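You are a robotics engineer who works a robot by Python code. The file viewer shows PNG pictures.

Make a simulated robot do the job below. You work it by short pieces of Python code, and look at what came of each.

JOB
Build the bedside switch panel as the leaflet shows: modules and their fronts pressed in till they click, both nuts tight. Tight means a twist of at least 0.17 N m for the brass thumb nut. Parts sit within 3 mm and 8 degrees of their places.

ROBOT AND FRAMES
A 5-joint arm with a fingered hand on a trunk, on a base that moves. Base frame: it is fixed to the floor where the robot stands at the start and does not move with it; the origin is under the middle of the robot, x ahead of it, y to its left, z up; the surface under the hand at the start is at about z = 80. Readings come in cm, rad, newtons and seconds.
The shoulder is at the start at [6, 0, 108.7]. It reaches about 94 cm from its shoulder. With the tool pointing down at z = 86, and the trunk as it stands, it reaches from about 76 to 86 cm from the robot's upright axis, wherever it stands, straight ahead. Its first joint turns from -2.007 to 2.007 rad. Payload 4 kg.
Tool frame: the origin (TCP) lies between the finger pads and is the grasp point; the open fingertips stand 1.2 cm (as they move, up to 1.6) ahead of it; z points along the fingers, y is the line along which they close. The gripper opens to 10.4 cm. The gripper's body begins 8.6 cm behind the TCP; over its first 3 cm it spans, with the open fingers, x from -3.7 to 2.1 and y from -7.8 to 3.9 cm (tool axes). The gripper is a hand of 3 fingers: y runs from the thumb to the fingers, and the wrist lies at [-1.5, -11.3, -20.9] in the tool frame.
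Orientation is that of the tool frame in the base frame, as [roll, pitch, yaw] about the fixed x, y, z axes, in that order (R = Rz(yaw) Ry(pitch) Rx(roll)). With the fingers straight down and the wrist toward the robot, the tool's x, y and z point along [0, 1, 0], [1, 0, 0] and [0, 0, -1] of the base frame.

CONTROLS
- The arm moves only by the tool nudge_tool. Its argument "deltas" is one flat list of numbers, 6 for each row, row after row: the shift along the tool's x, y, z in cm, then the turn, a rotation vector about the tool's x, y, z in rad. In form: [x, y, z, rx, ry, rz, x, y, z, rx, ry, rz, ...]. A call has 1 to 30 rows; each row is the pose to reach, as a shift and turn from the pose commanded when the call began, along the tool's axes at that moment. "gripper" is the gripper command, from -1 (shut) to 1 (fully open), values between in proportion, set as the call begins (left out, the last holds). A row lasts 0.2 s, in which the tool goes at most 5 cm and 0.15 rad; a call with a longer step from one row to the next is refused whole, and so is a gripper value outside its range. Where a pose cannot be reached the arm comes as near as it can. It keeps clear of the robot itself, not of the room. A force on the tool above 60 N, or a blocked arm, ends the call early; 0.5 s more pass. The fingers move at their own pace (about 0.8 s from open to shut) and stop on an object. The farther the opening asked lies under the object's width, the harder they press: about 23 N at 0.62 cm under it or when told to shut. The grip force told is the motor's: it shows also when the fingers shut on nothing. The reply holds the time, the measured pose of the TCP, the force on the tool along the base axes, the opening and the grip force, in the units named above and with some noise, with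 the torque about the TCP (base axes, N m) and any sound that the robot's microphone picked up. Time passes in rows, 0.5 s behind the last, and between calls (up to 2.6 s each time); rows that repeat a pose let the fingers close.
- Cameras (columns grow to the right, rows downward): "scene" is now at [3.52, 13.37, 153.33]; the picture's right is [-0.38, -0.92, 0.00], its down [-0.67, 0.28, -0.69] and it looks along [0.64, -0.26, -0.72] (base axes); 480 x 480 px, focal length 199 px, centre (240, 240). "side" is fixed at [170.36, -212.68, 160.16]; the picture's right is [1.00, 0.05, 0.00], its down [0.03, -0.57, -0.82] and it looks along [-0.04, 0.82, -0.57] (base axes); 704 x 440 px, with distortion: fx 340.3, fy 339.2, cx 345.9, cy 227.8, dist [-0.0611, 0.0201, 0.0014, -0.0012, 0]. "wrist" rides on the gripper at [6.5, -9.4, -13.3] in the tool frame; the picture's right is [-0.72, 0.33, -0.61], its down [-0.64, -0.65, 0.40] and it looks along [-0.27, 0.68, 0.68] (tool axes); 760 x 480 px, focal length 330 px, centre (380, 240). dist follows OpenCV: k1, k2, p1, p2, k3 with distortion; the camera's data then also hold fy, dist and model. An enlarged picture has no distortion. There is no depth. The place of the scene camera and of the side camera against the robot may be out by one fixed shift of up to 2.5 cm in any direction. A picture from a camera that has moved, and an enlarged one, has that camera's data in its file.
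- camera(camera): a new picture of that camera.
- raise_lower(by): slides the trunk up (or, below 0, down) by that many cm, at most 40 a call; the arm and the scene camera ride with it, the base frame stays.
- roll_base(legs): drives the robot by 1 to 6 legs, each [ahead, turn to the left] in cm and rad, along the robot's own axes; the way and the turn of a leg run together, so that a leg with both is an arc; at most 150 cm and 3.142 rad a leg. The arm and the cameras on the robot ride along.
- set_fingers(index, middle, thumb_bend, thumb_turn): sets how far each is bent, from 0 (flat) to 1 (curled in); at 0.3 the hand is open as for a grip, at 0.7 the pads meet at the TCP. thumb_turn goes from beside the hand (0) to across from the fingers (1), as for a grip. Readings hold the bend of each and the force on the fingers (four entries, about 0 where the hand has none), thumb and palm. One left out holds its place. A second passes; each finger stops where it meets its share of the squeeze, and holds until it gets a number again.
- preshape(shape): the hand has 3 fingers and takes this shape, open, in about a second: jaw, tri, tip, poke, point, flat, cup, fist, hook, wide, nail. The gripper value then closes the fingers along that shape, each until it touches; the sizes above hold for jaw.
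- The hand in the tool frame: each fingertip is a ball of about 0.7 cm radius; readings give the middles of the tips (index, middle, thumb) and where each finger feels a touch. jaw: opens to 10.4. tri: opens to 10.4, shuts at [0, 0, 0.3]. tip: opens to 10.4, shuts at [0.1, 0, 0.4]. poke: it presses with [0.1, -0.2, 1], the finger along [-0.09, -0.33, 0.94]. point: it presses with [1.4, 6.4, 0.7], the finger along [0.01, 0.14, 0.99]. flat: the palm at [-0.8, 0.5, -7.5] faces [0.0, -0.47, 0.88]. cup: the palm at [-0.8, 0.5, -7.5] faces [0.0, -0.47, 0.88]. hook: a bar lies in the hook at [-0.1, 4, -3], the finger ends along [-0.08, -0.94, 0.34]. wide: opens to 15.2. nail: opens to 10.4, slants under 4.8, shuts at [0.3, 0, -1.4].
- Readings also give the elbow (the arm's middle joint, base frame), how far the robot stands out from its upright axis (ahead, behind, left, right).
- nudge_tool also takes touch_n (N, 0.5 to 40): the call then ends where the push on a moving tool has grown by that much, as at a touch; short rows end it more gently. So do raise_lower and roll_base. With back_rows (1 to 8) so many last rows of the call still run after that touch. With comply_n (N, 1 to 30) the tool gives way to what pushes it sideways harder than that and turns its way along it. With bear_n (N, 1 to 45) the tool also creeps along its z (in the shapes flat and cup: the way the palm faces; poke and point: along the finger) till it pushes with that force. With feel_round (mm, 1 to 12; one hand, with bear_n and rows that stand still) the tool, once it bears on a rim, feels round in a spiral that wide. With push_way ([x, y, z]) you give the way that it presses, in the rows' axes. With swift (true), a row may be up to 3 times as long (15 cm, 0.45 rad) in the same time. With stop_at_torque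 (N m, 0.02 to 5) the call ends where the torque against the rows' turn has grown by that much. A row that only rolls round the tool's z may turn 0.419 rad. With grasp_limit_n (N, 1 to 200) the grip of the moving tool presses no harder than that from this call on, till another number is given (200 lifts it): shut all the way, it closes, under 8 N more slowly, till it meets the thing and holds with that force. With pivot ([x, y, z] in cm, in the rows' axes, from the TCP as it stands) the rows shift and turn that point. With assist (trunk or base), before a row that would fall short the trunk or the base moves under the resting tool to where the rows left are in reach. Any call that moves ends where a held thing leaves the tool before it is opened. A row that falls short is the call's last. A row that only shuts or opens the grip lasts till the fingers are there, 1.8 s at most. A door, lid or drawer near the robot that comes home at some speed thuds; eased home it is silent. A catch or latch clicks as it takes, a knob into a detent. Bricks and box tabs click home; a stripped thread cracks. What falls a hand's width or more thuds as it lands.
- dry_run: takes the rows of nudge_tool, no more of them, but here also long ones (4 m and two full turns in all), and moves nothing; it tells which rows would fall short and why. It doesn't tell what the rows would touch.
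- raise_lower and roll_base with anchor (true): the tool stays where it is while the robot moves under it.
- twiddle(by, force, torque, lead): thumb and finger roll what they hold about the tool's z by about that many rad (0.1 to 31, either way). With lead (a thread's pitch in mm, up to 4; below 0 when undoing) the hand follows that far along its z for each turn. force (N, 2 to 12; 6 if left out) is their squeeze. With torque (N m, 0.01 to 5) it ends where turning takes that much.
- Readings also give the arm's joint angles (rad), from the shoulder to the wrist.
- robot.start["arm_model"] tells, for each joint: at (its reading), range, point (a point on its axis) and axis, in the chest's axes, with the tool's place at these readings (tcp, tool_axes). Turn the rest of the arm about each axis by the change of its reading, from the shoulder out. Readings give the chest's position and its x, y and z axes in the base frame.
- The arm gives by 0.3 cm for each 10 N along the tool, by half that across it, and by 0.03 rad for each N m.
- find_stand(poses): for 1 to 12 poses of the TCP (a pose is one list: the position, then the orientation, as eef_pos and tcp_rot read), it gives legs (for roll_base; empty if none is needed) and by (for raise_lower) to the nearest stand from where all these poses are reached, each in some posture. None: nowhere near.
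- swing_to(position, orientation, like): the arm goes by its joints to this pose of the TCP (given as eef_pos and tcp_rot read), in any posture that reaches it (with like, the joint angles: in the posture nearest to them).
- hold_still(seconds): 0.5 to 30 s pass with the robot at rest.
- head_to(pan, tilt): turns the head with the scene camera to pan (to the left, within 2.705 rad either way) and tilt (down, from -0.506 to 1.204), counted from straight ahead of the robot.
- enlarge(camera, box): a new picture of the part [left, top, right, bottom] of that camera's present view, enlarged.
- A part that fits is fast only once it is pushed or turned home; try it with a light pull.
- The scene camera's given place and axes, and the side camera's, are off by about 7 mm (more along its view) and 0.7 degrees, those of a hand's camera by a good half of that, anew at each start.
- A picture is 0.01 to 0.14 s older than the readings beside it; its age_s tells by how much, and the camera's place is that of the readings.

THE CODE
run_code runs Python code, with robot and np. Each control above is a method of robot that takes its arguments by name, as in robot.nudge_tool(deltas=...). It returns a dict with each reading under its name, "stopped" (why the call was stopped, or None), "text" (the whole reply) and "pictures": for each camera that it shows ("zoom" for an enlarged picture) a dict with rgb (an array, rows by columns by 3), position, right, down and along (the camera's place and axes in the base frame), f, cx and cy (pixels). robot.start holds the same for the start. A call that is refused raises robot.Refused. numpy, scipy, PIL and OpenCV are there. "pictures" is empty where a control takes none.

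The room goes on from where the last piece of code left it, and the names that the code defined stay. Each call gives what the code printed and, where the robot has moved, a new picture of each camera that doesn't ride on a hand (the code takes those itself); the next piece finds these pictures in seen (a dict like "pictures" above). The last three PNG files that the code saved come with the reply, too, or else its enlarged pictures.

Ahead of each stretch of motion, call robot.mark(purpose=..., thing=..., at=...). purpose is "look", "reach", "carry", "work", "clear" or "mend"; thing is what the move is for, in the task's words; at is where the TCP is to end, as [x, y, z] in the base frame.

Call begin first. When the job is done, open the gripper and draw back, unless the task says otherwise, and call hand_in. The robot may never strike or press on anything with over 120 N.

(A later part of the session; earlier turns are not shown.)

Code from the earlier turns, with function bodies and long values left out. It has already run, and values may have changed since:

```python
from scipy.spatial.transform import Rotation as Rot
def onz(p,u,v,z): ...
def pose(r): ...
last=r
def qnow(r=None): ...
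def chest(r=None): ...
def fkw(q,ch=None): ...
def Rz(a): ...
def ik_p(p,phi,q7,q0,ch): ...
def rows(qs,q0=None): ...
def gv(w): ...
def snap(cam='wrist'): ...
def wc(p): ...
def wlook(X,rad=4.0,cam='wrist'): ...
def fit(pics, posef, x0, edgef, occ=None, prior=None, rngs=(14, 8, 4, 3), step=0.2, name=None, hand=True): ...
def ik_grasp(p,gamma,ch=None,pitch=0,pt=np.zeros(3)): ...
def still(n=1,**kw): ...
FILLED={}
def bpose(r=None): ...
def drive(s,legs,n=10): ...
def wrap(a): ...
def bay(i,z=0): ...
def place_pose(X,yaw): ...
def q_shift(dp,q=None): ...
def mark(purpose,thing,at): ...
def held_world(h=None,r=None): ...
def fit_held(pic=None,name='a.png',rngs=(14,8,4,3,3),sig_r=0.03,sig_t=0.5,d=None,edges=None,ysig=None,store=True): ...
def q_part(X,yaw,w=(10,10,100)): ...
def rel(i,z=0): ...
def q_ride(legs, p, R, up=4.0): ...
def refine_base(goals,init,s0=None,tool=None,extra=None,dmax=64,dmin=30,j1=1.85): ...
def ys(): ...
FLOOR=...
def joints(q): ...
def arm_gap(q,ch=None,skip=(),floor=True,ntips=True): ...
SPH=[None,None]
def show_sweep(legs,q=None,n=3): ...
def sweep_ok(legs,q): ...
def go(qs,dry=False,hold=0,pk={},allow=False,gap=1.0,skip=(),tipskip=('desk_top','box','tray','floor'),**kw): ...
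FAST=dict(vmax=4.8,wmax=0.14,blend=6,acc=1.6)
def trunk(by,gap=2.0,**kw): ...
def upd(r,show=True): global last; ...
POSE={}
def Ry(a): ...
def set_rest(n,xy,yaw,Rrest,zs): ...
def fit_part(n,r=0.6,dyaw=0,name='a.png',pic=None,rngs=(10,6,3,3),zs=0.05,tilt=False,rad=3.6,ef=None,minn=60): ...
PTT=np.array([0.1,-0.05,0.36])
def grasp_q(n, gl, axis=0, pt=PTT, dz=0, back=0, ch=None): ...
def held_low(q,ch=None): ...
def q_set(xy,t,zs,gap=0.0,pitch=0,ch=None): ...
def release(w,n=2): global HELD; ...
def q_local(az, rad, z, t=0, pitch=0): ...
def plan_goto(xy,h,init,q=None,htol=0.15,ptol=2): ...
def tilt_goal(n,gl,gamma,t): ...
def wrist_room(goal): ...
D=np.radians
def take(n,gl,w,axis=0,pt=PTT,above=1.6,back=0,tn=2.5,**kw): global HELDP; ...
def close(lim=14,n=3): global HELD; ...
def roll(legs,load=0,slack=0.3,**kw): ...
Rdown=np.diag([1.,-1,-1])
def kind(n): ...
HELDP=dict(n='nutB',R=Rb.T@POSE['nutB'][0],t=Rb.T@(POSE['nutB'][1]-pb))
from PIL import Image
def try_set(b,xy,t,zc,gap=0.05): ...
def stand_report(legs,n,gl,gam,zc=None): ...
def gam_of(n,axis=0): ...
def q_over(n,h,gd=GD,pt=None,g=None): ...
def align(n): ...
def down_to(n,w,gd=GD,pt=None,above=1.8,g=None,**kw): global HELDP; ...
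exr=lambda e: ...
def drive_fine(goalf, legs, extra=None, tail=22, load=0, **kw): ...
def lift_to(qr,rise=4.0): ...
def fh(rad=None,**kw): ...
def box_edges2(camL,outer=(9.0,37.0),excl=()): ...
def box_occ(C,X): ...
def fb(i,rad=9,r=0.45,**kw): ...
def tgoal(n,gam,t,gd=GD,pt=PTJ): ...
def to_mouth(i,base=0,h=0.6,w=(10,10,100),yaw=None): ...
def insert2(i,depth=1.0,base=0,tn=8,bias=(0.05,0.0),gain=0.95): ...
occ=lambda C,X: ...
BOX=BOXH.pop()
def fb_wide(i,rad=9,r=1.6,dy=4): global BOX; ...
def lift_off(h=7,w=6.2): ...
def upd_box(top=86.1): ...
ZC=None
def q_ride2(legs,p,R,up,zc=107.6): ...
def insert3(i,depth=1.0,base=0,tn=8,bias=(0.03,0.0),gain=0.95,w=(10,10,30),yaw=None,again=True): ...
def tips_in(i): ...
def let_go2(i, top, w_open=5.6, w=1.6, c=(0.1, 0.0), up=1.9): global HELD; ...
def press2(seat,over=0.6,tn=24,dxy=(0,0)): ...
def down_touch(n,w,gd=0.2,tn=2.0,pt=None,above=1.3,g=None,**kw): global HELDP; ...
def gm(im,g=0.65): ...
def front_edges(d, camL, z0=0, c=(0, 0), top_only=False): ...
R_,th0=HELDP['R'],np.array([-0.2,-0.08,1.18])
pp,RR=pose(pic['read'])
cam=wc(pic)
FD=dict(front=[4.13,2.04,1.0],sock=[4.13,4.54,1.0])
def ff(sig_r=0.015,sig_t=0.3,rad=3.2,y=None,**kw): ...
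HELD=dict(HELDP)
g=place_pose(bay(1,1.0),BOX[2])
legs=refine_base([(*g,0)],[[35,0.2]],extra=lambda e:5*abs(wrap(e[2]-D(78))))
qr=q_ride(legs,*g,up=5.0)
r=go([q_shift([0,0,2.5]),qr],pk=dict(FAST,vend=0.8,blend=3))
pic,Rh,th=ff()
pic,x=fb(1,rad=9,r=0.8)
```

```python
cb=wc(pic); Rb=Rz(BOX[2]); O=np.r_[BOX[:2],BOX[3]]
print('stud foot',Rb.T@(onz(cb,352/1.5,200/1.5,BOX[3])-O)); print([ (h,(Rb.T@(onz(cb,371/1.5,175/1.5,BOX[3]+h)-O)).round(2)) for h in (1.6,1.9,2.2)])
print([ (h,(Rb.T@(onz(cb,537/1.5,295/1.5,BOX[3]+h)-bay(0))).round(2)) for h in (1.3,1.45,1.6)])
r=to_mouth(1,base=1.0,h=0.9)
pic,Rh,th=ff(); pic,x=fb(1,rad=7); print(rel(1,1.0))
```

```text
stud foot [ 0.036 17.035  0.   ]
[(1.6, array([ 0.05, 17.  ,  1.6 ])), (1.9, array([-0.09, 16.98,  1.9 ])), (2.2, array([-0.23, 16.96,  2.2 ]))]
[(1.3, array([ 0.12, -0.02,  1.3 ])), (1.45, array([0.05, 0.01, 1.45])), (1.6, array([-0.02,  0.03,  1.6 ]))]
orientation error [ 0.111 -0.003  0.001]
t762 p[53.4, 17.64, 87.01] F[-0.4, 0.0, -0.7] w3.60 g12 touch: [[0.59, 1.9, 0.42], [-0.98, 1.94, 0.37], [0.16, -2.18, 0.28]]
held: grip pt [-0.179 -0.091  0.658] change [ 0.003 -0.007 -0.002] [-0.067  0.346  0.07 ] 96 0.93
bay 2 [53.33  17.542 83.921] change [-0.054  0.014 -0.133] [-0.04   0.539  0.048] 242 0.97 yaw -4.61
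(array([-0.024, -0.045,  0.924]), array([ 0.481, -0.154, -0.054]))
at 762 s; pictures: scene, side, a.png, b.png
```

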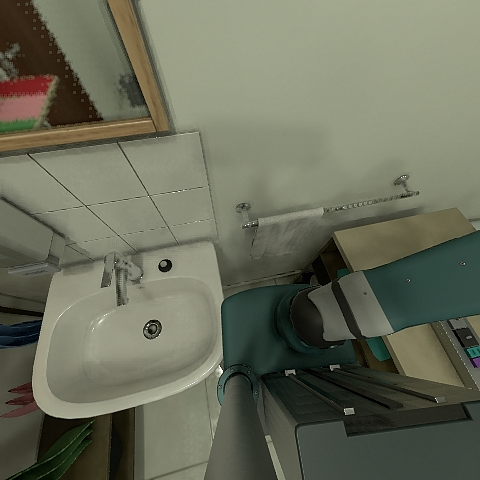

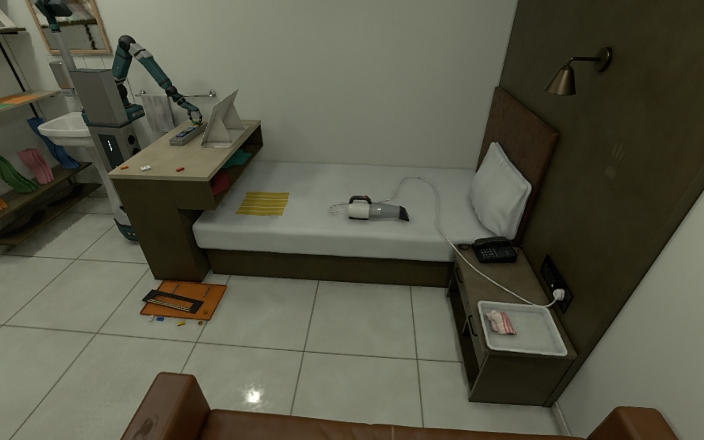

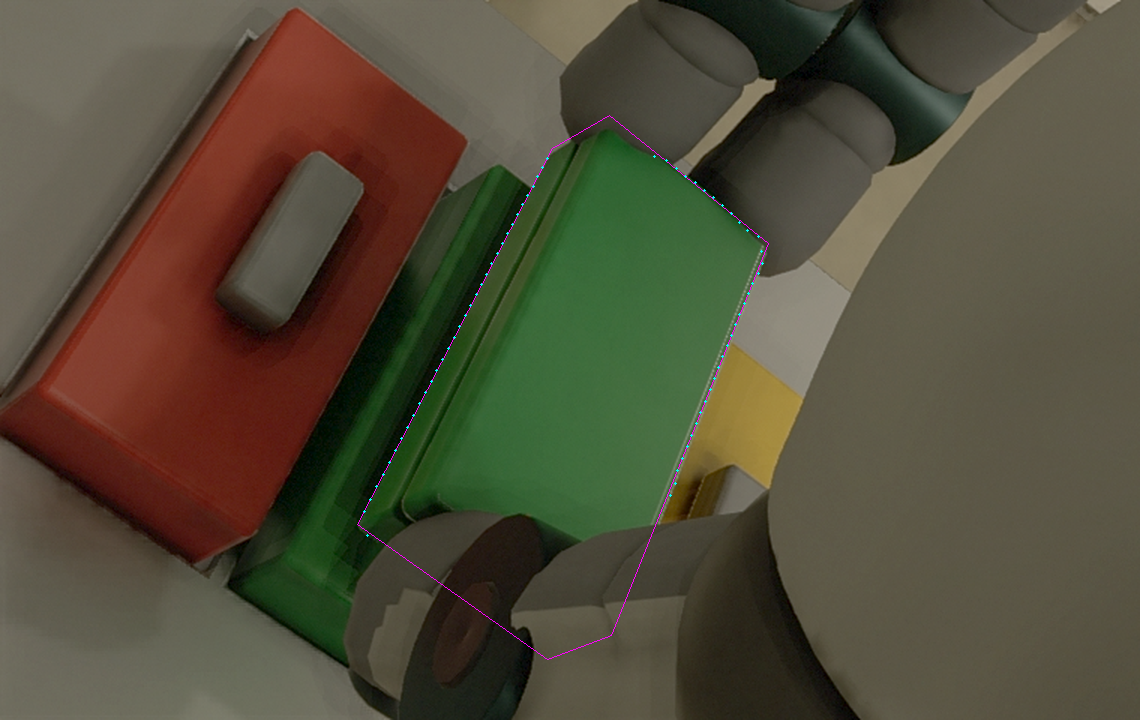

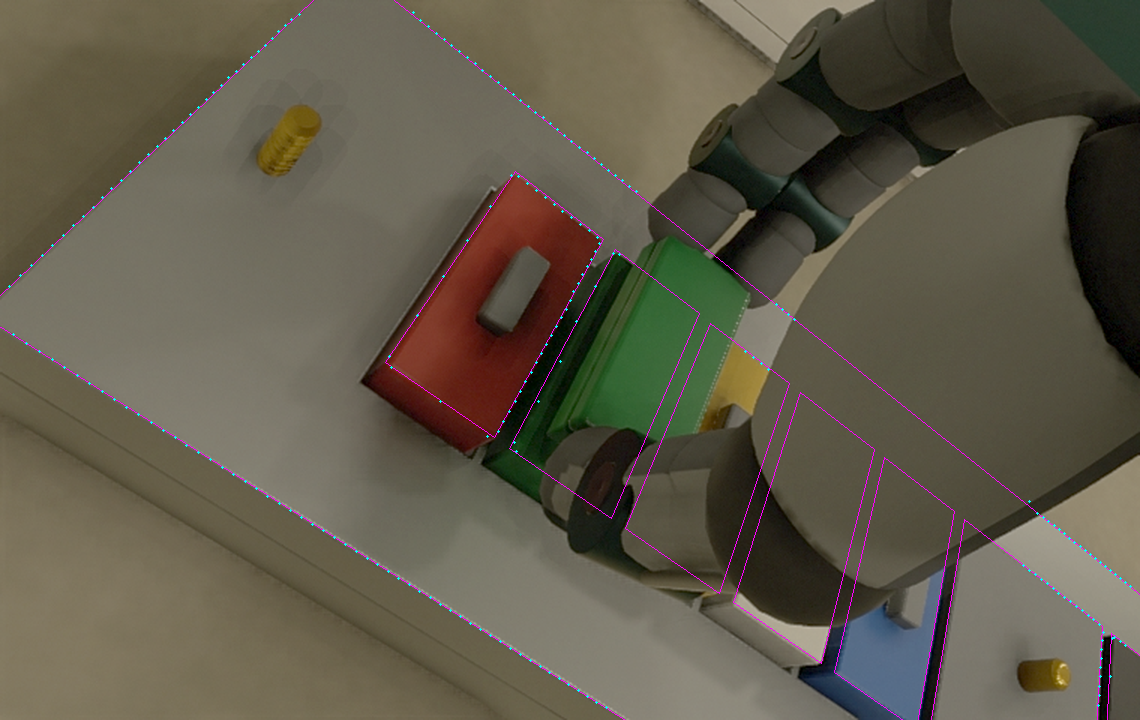

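```python
mark('work','green rocker',bay(1,2.2))
dep=insert3(1,depth=0.15,base=1.0,tn=7,again=False,bias=(0.0,0.0)); print(last.get('heard'),last['finger forces'])
pic,Rh,th=ff(); pic,x=fb(1,rad=7); print(rel(1,1.0))
```

```text
left [ 0.4 -0.   0. ]
t763 p[53.67, 17.7, 86.16] F[0.5, -1.0, 4.4] w3.63 g12 touch: [[0.59, 1.87, 0.43], [-0.94, 1.82, 0.35], [0.12, -2.16, 0.29]] heard: snap
   in by -0.07
snap [8.1, 4.4, 0.0, 0.0, 12.5, 0.0]
held: grip pt [-0.202 -0.096  0.597] change [-0.023 -0.005 -0.061] [-1.069  0.034 -0.354] 96 0.97
bay 2 [53.547 17.55  83.984] change [0.217 0.008 0.062] [-0.241  0.086 -0.054] 245 0.98 yaw -4.67
(array([ 0.023, -0.015,  0.072]), array([ 0.457, -1.006,  0.267]))
at 763 s; pictures: scene, side, a.png, b.png
```

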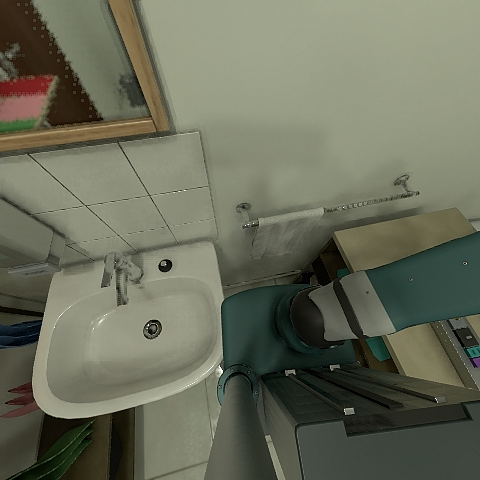

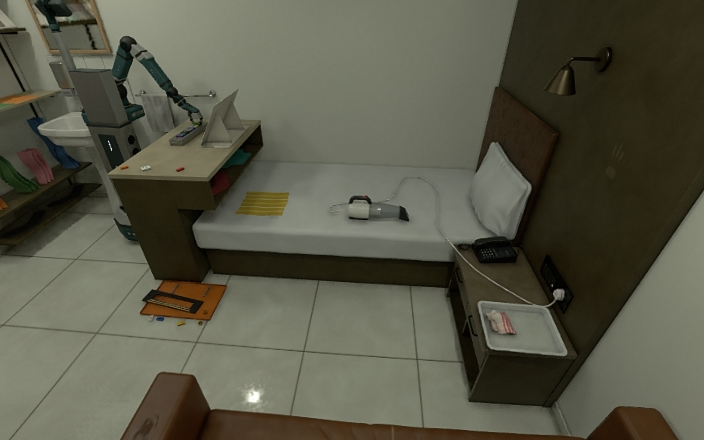

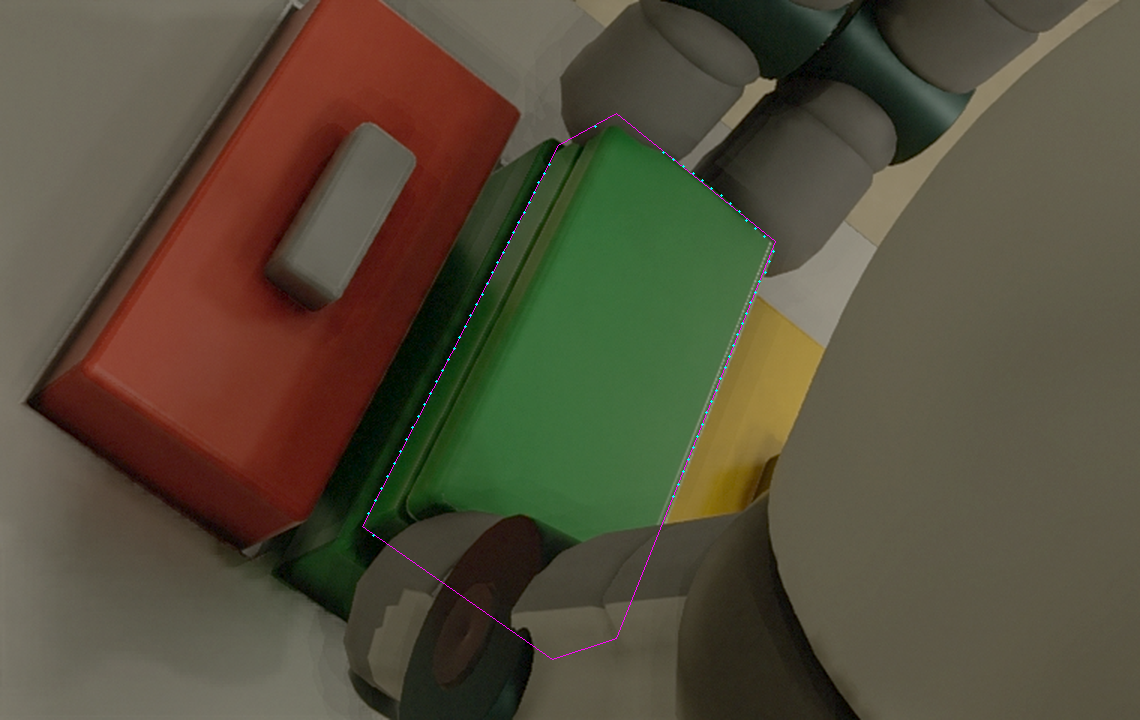

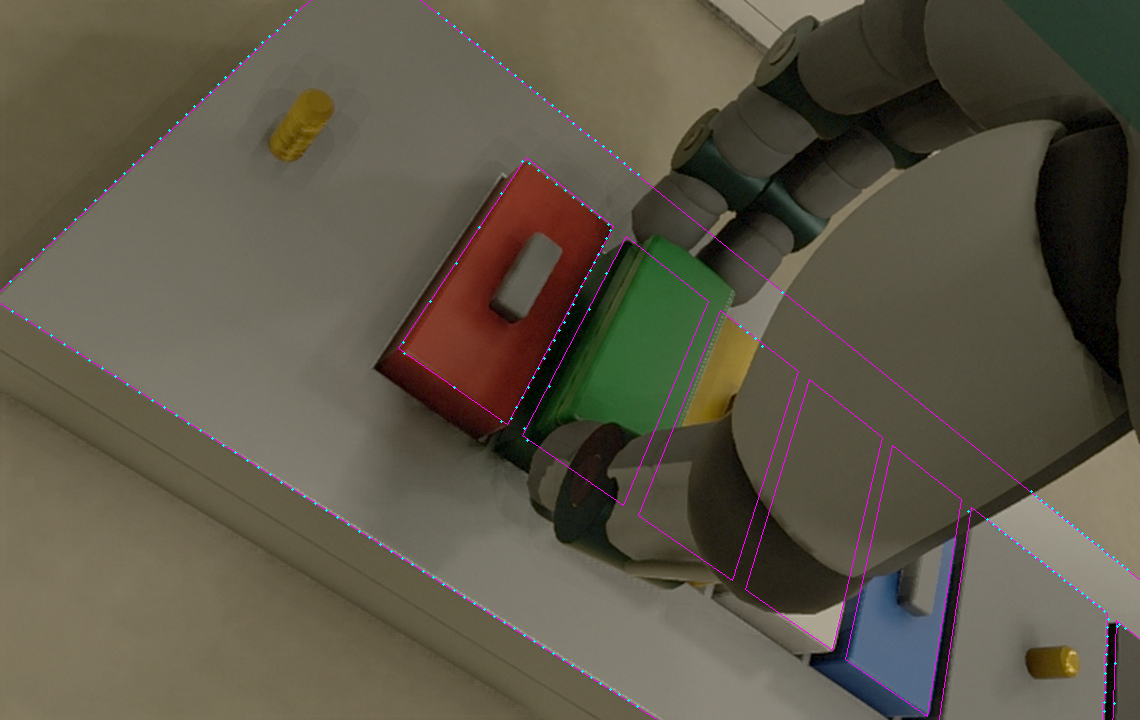

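```python
def tug(dz=0.35):
    r=upd(robot.nudge_tool(deltas=rows([q_shift([0,0,dz])]*3),touch_n=9)); return r
r=tug(0.33); print(r.get('mean force'))
assert r.get('mean force',r['contact_force'])[2]<-1.0
HELD=None; FILLED[1]=('greenF',2.0); mark('clear','green rocker',pose(last)[0]+[0,0,6])
r=still(1,gripper=gv(5.6)); r=lift_off(6,5.6)
def fs(n,i,z=2.0,name='a.png'):
    d=FD[kind(n)]; pic=wlook(bay(i,z-0.5),3.6 if d[1]<4 else 4.6); cam=wc(pic); Rb=Rz(BOX[2])
    x,info=fit([(pic,cam)],lambda x:(Rz(BOX[2]+x[3]),bay(i,z-1.0)+Rb@x[:3]),np.zeros(4),lambda c:front_edges(d,c),prior=lambda x:np.repeat(x[:2]/0.08,3),rngs=(12,8,5,3),name=name,step=0.12)
    print(n,'offset',x[:3].round(2),'yaw %.1f'%np.degrees(x[3]),info['n'],info['inl'])
pic,x=fb(1,rad=9,r=0.6); fs('greenF',1)
```

```text
t764 p[53.6, 17.55, 86.34] F[1.25, -0.41, -1.11] w3.62 g12 touch: [[0.6, 1.94, 0.44], [-1.02, 1.94, 0.46], [0.12, -2.18, 0.36]]
[1.25, -0.41, -1.11]
t765 p[53.55, 17.56, 86.38] F[0.96, -0.35, -0.65] w5.52 g0
t767 p[53.47, 17.69, 92.29] F[-0.5, -0.5, 0.5] w5.55 g0
bay 2 [53.452 17.524 84.005] change [-0.095 -0.026  0.022] [-0.029  0.882  0.127] 321 0.98 yaw -4.54
greenF offset [-0.18  0.05  0.24] yaw -0.1 92 0.93
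at 767 s; pictures: scene, side, b.png, a.png
```

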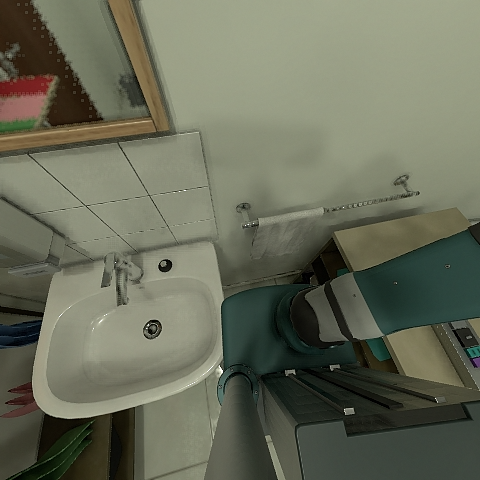

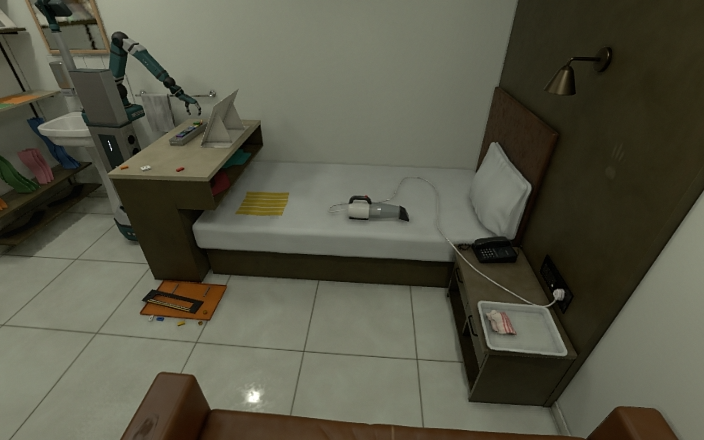

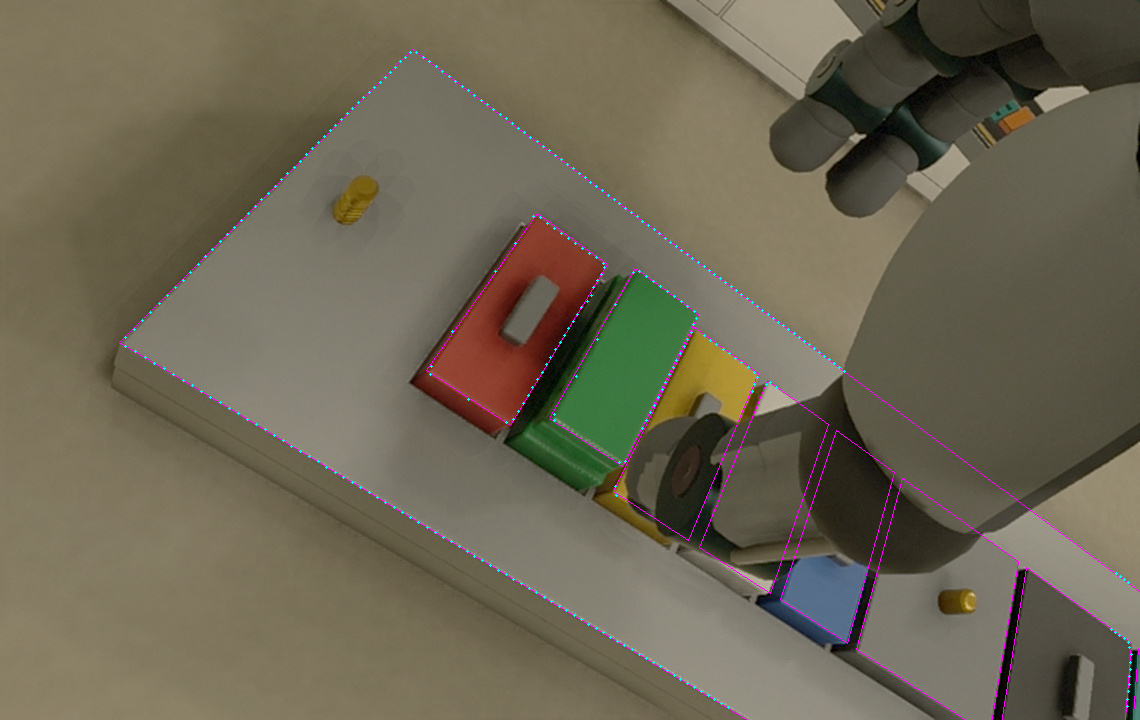

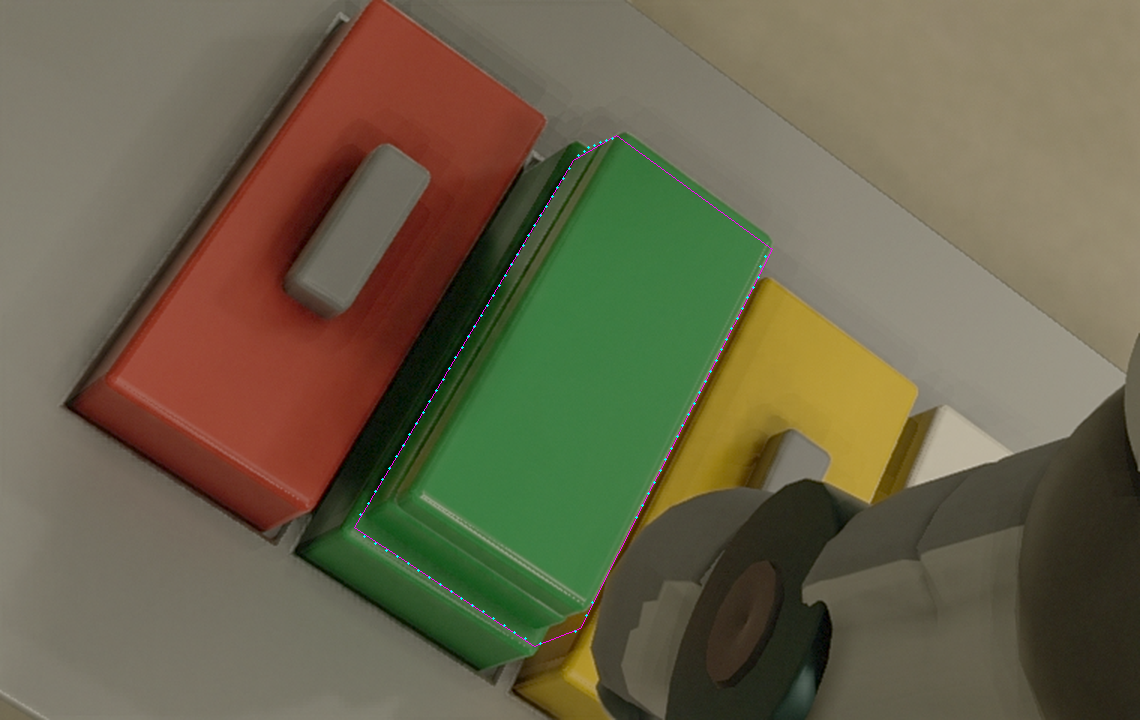

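```python
set_rest('whiteF',(46.95,-85.0),D(97.3),Rdown,0); GLw=[-1.3,0,0.22]; print(POSE['whiteF'][0]@np.array(GLw)+POSE['whiteF'][1])
goal=tilt_goal('whiteF',GLw,D(7.3),D(38))
wr=wrist_room(goal)
for init in ([[-60,0.3],[-85,0.35]],[[-145,0.6]]):
    SPH[1]=None; l=refine_base([(*goal,0.02)],init,tool=qnow(),dmax=42,dmin=30,extra=lambda e:wr(e)+3*abs(wrap(e[2]-D(110))))
    if l: stand_report(l,'whiteF',GLw,7.3,zc=67.6); stand_report(l,'whiteF',GLw,7.3,zc=63)
```

```text
[ 47.115 -86.289   0.78 ]
legs [[-40.3, 0.0506], [-105.89, 0.6141]] cost 148 viol -0.000 end [  17.6 -130.6] 119 [(-1.1, 32.8, 74)]
[[-40.3, 0.0506], [-105.89, 0.6141]] [  17.6 -130.6] 119 [ 1.28  1.92  1.26 -0.91  0.89] err 0.000 t 36.9 (1.4, 'own base', 'f3')
[[-40.3, 0.0506], [-105.89, 0.6141]] [  17.6 -130.6] 119 [ 1.28  1.77  1.46 -0.97  0.89] err 0.000 t 36.9 (1.9, 'own base', 'f3')
legs [[-150.54, 0.4152]] cost 151 viol -0.183 end [   9.7 -137.8] 105 [(-1.2, 42.1, 59)]
at 767 s; pictures: none, as the robot has not moved
```

```python
mark('mend','white rocker',[47.1,-86.3,1.2])
legs=[[-40.3,0.04],[-107.5,0.6141]]
r=roll(legs); r=trunk(-40)
q,ch=stand_report([],'whiteF',GLw,7.3)
qh=grasp_q('whiteF',GLw,1,dz=4.5); print(qh.round(2),arm_gap(qh))
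qm=ik_grasp(POSE['whiteF'][1]+[2,-1,22],D(12),pt=PTT)[0]
go([qm,qh],pk=FAST,dry=True)
```

```text
t774 p[53.38, -95.18, 92.31] F[0.1, 0.0, 0.1] w5.55 g0
base [  16.16 -131.12] 118.1 planned [  16.61 -132.35] 118.5 read [15.96, -131.1, 2.062]
t780 p[53.26, -95.14, 52.35] F[0.5, -1.3, -0.6] w5.55 g0
[] [  16.  -131.2] 118 [ 1.28  1.91  1.22 -0.86  0.87] err 0.000 t 35.7 (2.5, 'floor', 'knM')
[ 1.28  1.77  1.42 -0.91  0.87] (3.1, 'own base', 'f3')
13 (3.1, 'own base', 'f3') every row is in reach
at 780 s; pictures: scene, side
```

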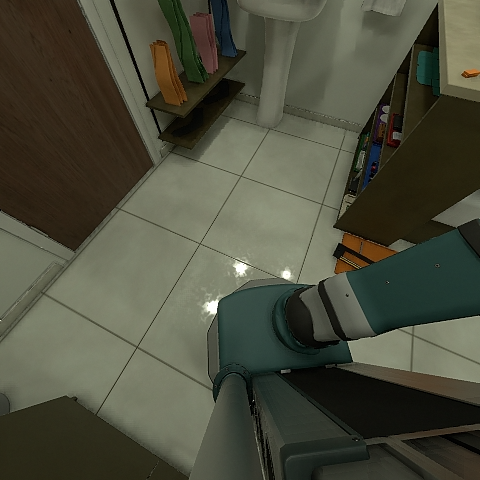

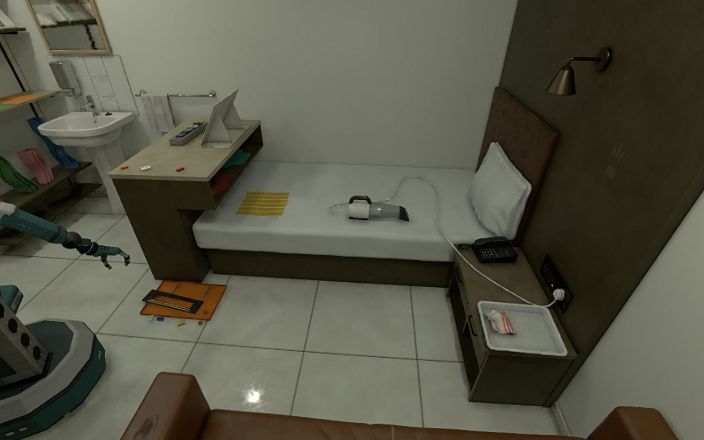

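```python
r=upd(robot.preshape(shape='tip'))
r=go([qm,qh],pk=FAST,gripper=gv(3.3))
p=fit_part('whiteF',r=1.0,dyaw=7.5,minn=40)
try: fit_part('blueF',r=1.0,dyaw=9,name='b.png',minn=30)
except AssertionError as ex_: print(ex_)
Image.fromarray(snap()['rgb']).save('c.png')
```

```text
t780 p[53.26, -95.15, 52.31] F[-0.8, 0.2, 0.7] w9.68 g0
t784 p[47.4, -86.5, 5.55] F[-0.1, 0.3, 0.4] w3.27 g0
whiteF centre [ 47.116 -85.078   0.516] moved [ 0.166 -0.078  0.016] turn [0.2] x axis az 97.5 88 0.91
blueF centre [ 52.812 -85.053   0.505] moved [ 0.018 -0.293  0.005] turn [-2.6] x axis az -4.6 111 0.97
at 784 s; pictures: scene, side, a.png, b.png, c.png
```

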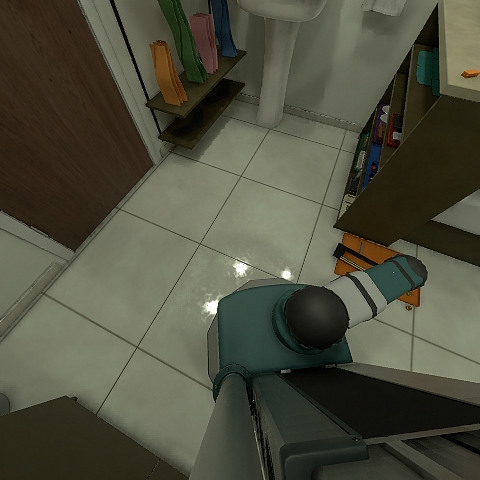

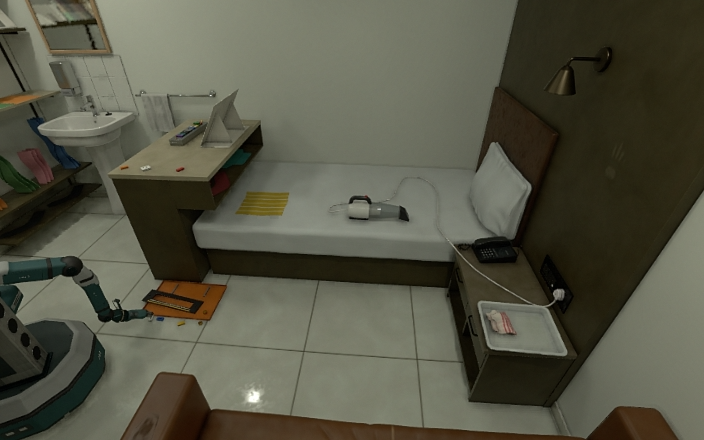

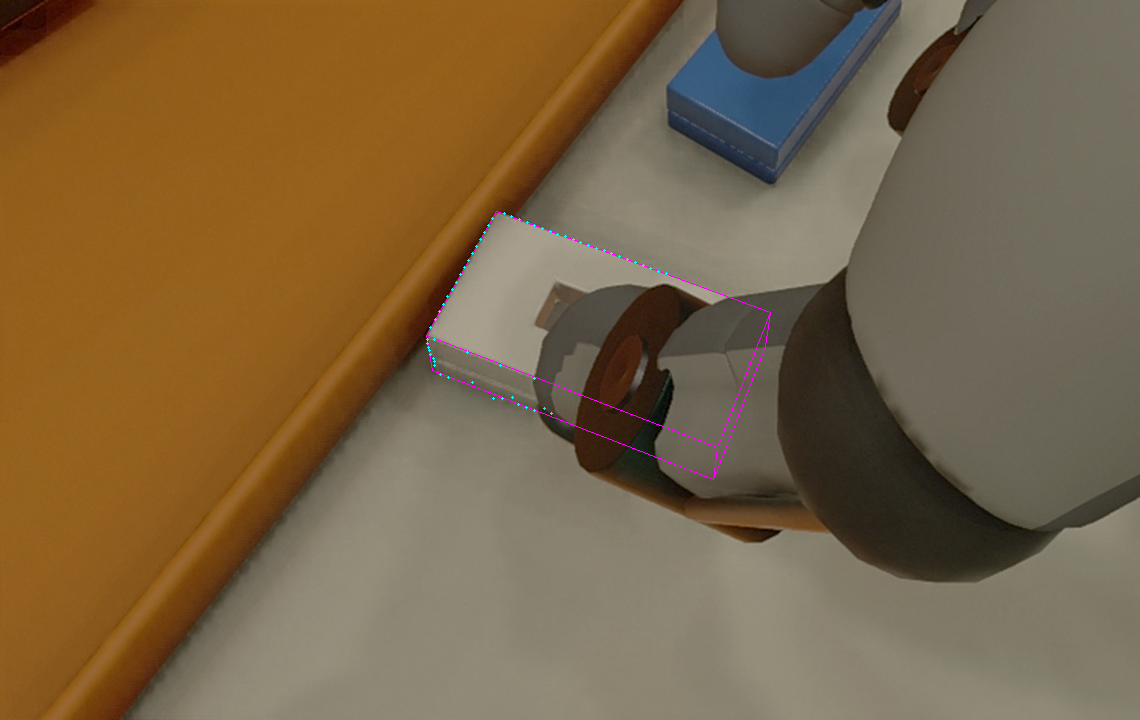

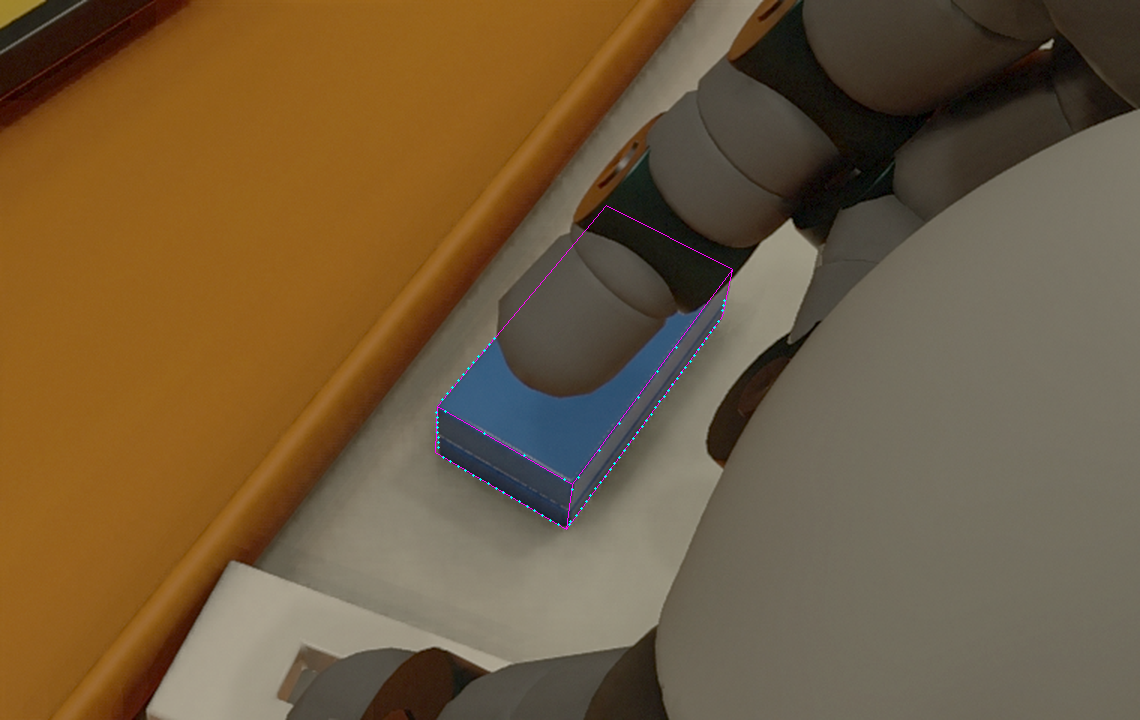

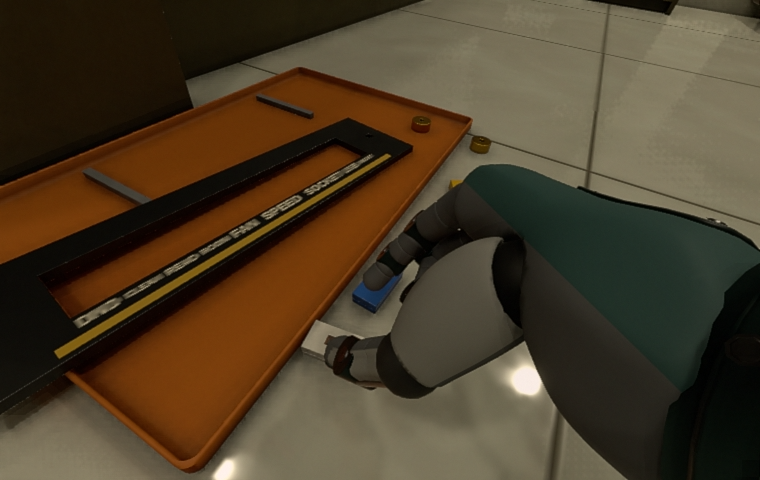

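```python
r=take('whiteF',GLw,2.9,axis=1)
r=close(14); assert 1.4<r['width']<2.1
r=go([q_shift([0,-0.4,1.0]),q_shift([0.5,-1,7])],pk=dict(vmax=2.0,vend=1,acc=0.5),gap=0.5)
POSE.pop('whiteF',None); FLOOR.pop('whiteF',None); FLOOR['blueF']=(52.8,-84)
pic,Rh,th=fit_held(ysig=ys(),sig_r=0.15); print(Rh,th)
for b in [(-8,-72,97),(-8,-62,95),(-8,-52,93),(-6,-45,92)]:
    for xy in [(38.5,-30),(39,-20),(39,-12)]:
        o=try_set(np.array([b[0],b[1],D(b[2])]),xy,-81,107.6)
        print(b,xy,None if o is None else (o[0].round(2),o[1],round(o[2])+180,round(o[3]),o[4].round(1)))
```

```text
tilt 35.2 (2.6, 'floor', 'knM')
t787 p[47.39, -86.6, 1.28] F[0.4, 0.3, 0.1] w3.11 g0 touch: [None, None, [-0.56, -2.38, 1.1]] stopped: stopped in row 9: the force on the tool changed by as much as was asked; the commanded pose now lies on the ro
   tips [[-0.01, 2.1, 0.47], [-0.9, -0.36, -4.76], [-0.05, -2.2, 0.3]] miss [0.02 0.05 0.25]
t789 p[47.5, -86.67, 1.25] F[-0.17, -0.05, 0.56] w1.58 g6 touch: [[0.01, 0.98, 0.44], None, [0.14, -0.96, 0.35]]
   forces [5.5, 0.0, 0.0, 0.1, 5.5, 0.1] [[-0.05, 1.33, 0.41], [-0.77, -0.3, -5.61], [-0.01, -1.54, 0.37]]
t790 p[47.91, -87.68, 8.32] F[-0.6, 0.6, 0.7] w1.58 g6 touch: [[0.0, 0.93, 0.39], None, [0.0, -0.94, 0.3]]
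held: grip pt [ 0.941 -0.103  1.404] change [ 0.082 -0.053 -0.136] [ 0.014 -1.723 -1.72 ] 128 0.92
[[ 0.799  0.03  -0.6  ]
 [-0.024  1.     0.017]
 [ 0.601  0.001  0.8  ]] [ 1.241 -0.112  1.004]
(-8, -72, 97) (38.5, -30) (array([ 0.98,  0.98,  2.1 , -1.39, -1.48]), (1.5, 'desk_top', 'knI'), 5, 62, array([ 38.2, -30. ,  83.3]))
(-8, -72, 97) (39, -20) (array([ 0.87,  1.04,  1.87, -1.21, -1.48]), (1.5, 'desk_top', 'knI'), 11, 62, array([ 38.7, -20. ,  83.3]))
(-8, -72, 97) (39, -12) (array([ 0.8 ,  1.1 ,  1.66, -1.06, -1.48]), (1.5, 'desk_top', 'knI'), 15, 62, array([ 38.7, -12. ,  83.3]))
(-8, -62, 95) (38.5, -30) (array([ 1.09,  0.97,  2.27, -1.55, -1.48]), (1.5, 'desk_top', 'knI'), 357, 62, array([ 38.2, -29.9,  83.3]))
(-8, -62, 95) (39, -20) (array([ 0.95,  0.99,  2.1 , -1.39, -1.48]), (1.5, 'desk_top', 'knI'), 4, 62, array([ 38.7, -20. ,  83.3]))
(-8, -62, 95) (39, -12) (array([ 0.85,  1.02,  1.93, -1.25, -1.48]), (1.5, 'desk_top', 'knI'), 10, 62, array([ 38.7, -12. ,  83.3]))
(-8, -52, 93) (38.5, -30) (array([ 1.22,  0.98,  2.39, -1.67, -1.48]), (1.5, 'desk_top', 'knI'), 347, 62, array([ 38.2, -29.9,  83.3]))
(-8, -52, 93) (39, -20) (array([ 1.05,  0.97,  2.27, -1.54, -1.48]), (1.5, 'desk_top', 'knI'), 356, 62, array([ 38.7, -19.9,  83.3]))
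(-8, -52, 93) (39, -12) (array([ 0.94,  0.98,  2.14, -1.42, -1.48]), (1.5, 'desk_top', 'knI'), 3, 62, array([ 38.7, -12. ,  83.3]))
(-6, -45, 92) (38.5, -30) (array([ 1.33,  1.  ,  2.48, -1.79, -1.48]), (1.5, 'desk_top', 'knI'), 340, 62, array([ 38.2, -29.8,  83.3]))
(-6, -45, 92) (39, -20) (array([ 1.13,  0.98,  2.4 , -1.68, -1.48]), (1.5, 'desk_top', 'knI'), 351, 62, array([ 38.7, -19.9,  83.3]))
(-6, -45, 92) (39, -12) (array([ 1.  ,  0.97,  2.3 , -1.58, -1.48]), (1.5, 'desk_top', 'knI'), 359, 62, array([ 38.7, -11.9,  83.3]))
at 791 s; pictures: scene, side, a.png
```

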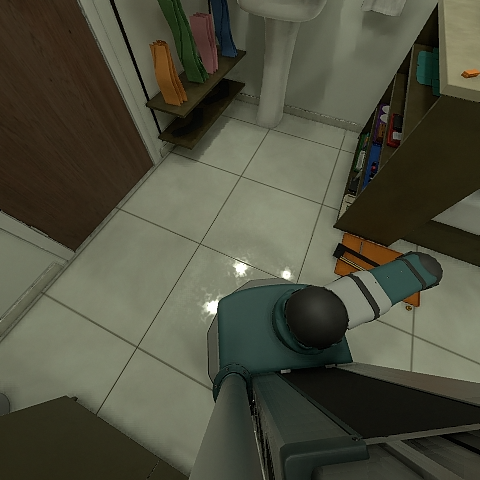

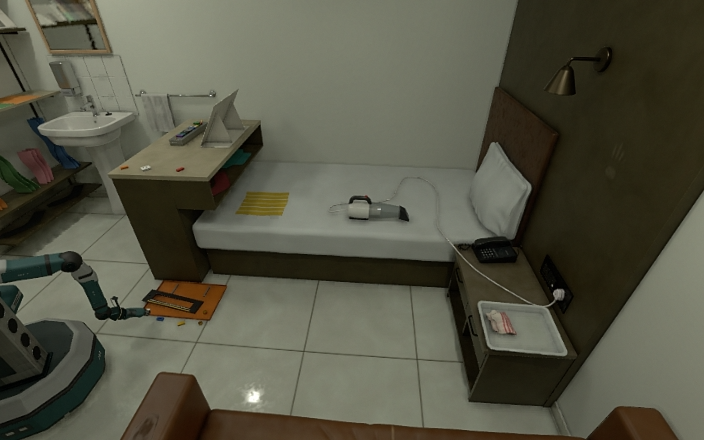

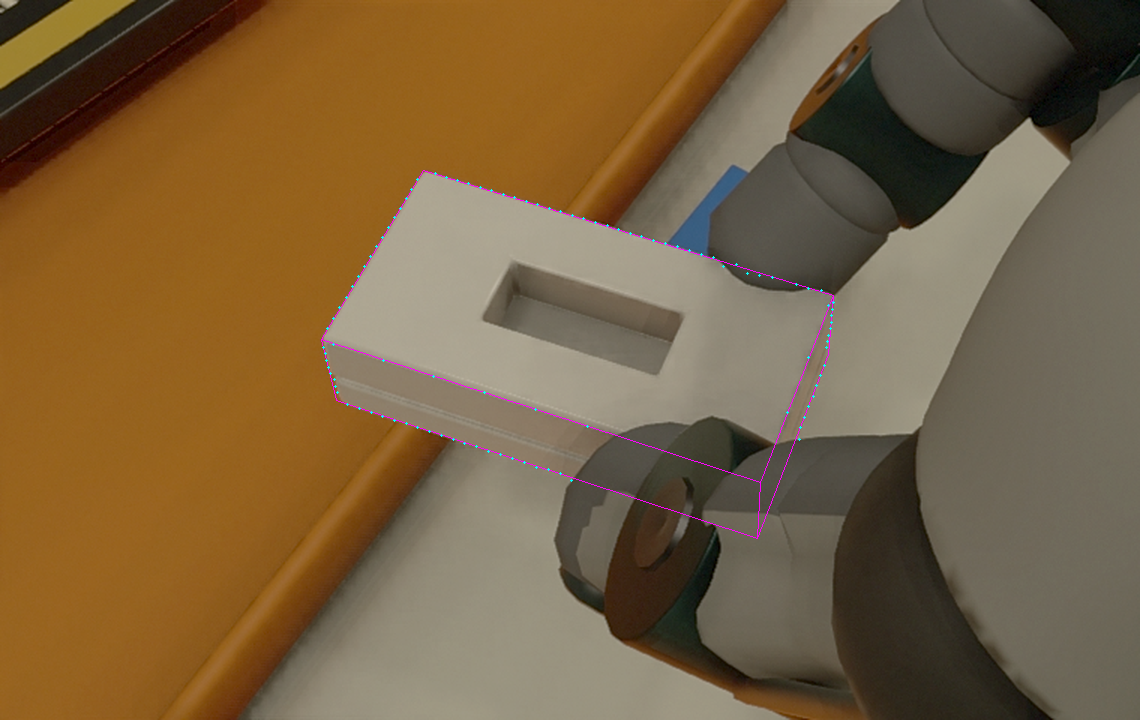

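```python
def plan_flip(xy,t,b,init,back,zc=107.6):
    global ZC
    ZC=zc; legs=plan_goto(np.array(b[:2],float),D(b[2]),init,q=q_local(-1.2,40,chest()[0][2]-10,t=D(t)),htol=0.08,ptol=1.5); ZC=None
    e=drive(bpose(),legs)[-1]; ch=(np.r_[e[:2],zc],Rz(e[2])); o=try_set(e,xy,t,zc); print(o[0].round(2),o[1],'beta',round(o[2])+180,'lean',round(o[3])); qs=o[0]
    qb=ik_p(fkw(qs,ch)[0]+back,qs[1]+qs[2]+qs[3],qs[4],qs,ch)[0]
    ZC=zc; print('ride',qb.round(2),sweep_ok(legs,qb),'now',fkw(qb)[0].round(1),arm_gap(qb),'d %.1f'%np.linalg.norm(joints(qb)[0][3]-joints(qb)[0][1])); ZC=None
    return legs,qb
legs,qb=plan_flip((39,-14),-81,(-9,-58,95),[[45,-0.1],[33,-0.3]],np.array([-5,-4,6.5]))
go([qb],pk=FAST,dry=True)
```

```text
legs [[43.76, -0.181], [32.35, -0.1422]] viol -0.000 end [ -8.5 -59.4] 100
[ 1.    1.    2.   -1.31 -1.48] (1.5, 'desk_top', 'knI') beta 6 lean 62
ride [ 0.99  0.76  2.3  -1.37 -1.48] True now [ 43.  -78.4  49.8] (15.7, 'own base', 'cam') d 35.2
21 (3.0, 'own base', 'f3') every row is in reach
at 791 s; pictures: scene, side
```

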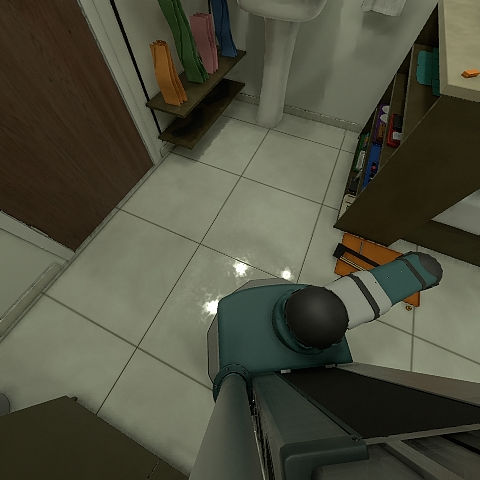

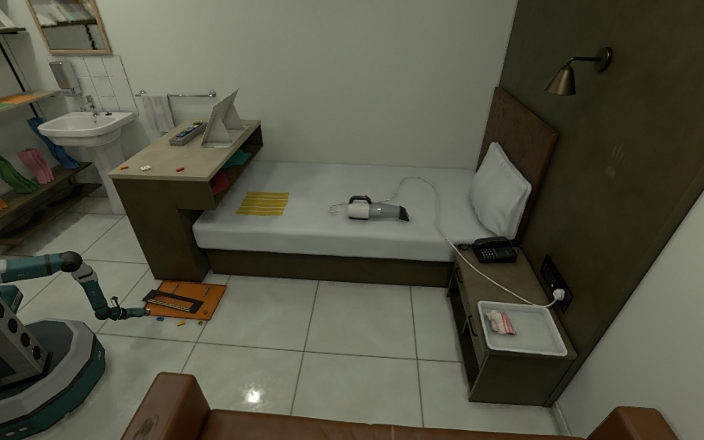

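```python
mark('mend','white rocker',[38.7,-14,83.3])
r=go([qb],pk=FAST); assert r['width']>1.2
r=trunk(min(40,107.6-chest()[0][2])); r=roll([[76.1,-0.325]] if sweep_ok([[76.1,-0.325]],qnow()) else legs); assert r['width']>1.2
pic,Rh,th=fit_held(ysig=ys(),sig_r=0.15)
def flip_down(n,xy,t):
    qs=q_set(np.array(xy,float),D(t),80,gap=0.0); qa=q_shift([-0.5,-0.3,3.0],qs)
    r=go([qa,qs],hold=1,pk=dict(vmax=3.5,vend=0.2,acc=0.6,blend=2),gap=0.4); print('low',held_low(qnow()))
    Rw,tw=held_world(); print('lean',np.degrees(np.arccos(Rw[2,2]))); assert 52<np.degrees(np.arccos(Rw[2,2]))<68 and r['width']>1.2
    r=release(4.2); print(r.get('heard'))
    POSE[n]=(Rz(np.arctan2(Rw[1,2],Rw[0,2])),np.r_[pose(last)[0][:2],80.]); print(POSE[n][1],np.degrees(np.arctan2(Rw[1,2],Rw[0,2])))
flip_down('whiteF',(39,-14),-81)
p=wlook(POSE['whiteF'][1]+[0,0,1],7,'side'); Image.fromarray(p['rgb']).save('b.png')
```

```text
t795 p[42.94, -78.61, 49.89] F[-0.8, 0.1, 0.0] w1.71 g7 touch: [[-0.05, 1.02, 0.38], None, [0.0, -1.03, 0.27]]
t800 p[42.86, -78.59, 89.79] F[0.6, 0.5, -0.5] w1.38 g6 touch: [[0.03, 0.98, 0.42], None, [0.2, -0.99, 0.25]]
t804 p[33.6, -17.31, 89.82] F[-0.5, 0.5, -0.7] w1.38 g6 touch: [[0.02, 0.97, 0.41], None, [0.05, -0.97, 0.35]]
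base [ -8.61 -58.47] 99.5 planned [ -8.39 -59.38] 99.5 read [-8.57, -58.27, 1.739]
held: grip pt [ 0.923 -0.022  1.528] change [-0.018  0.081  0.125] [1.178 0.949 0.849] 130 0.88
t806 p[38.72, -14.02, 83.13] F[-0.2, 0.0, 0.4] w1.62 g6 touch: [[0.04, 1.04, 0.41], None, [0.13, -0.94, 0.33]]
low 79.91708231108181
lean 63.03398507998326
t808 p[38.72, -14.01, 83.14] F[-0.08, -0.21, -0.06] w4.22 g0
None
[ 38.72 -14.01  80.  ] 3.908306937822153
at 808 s; pictures: scene, side, a.png, b.png
```

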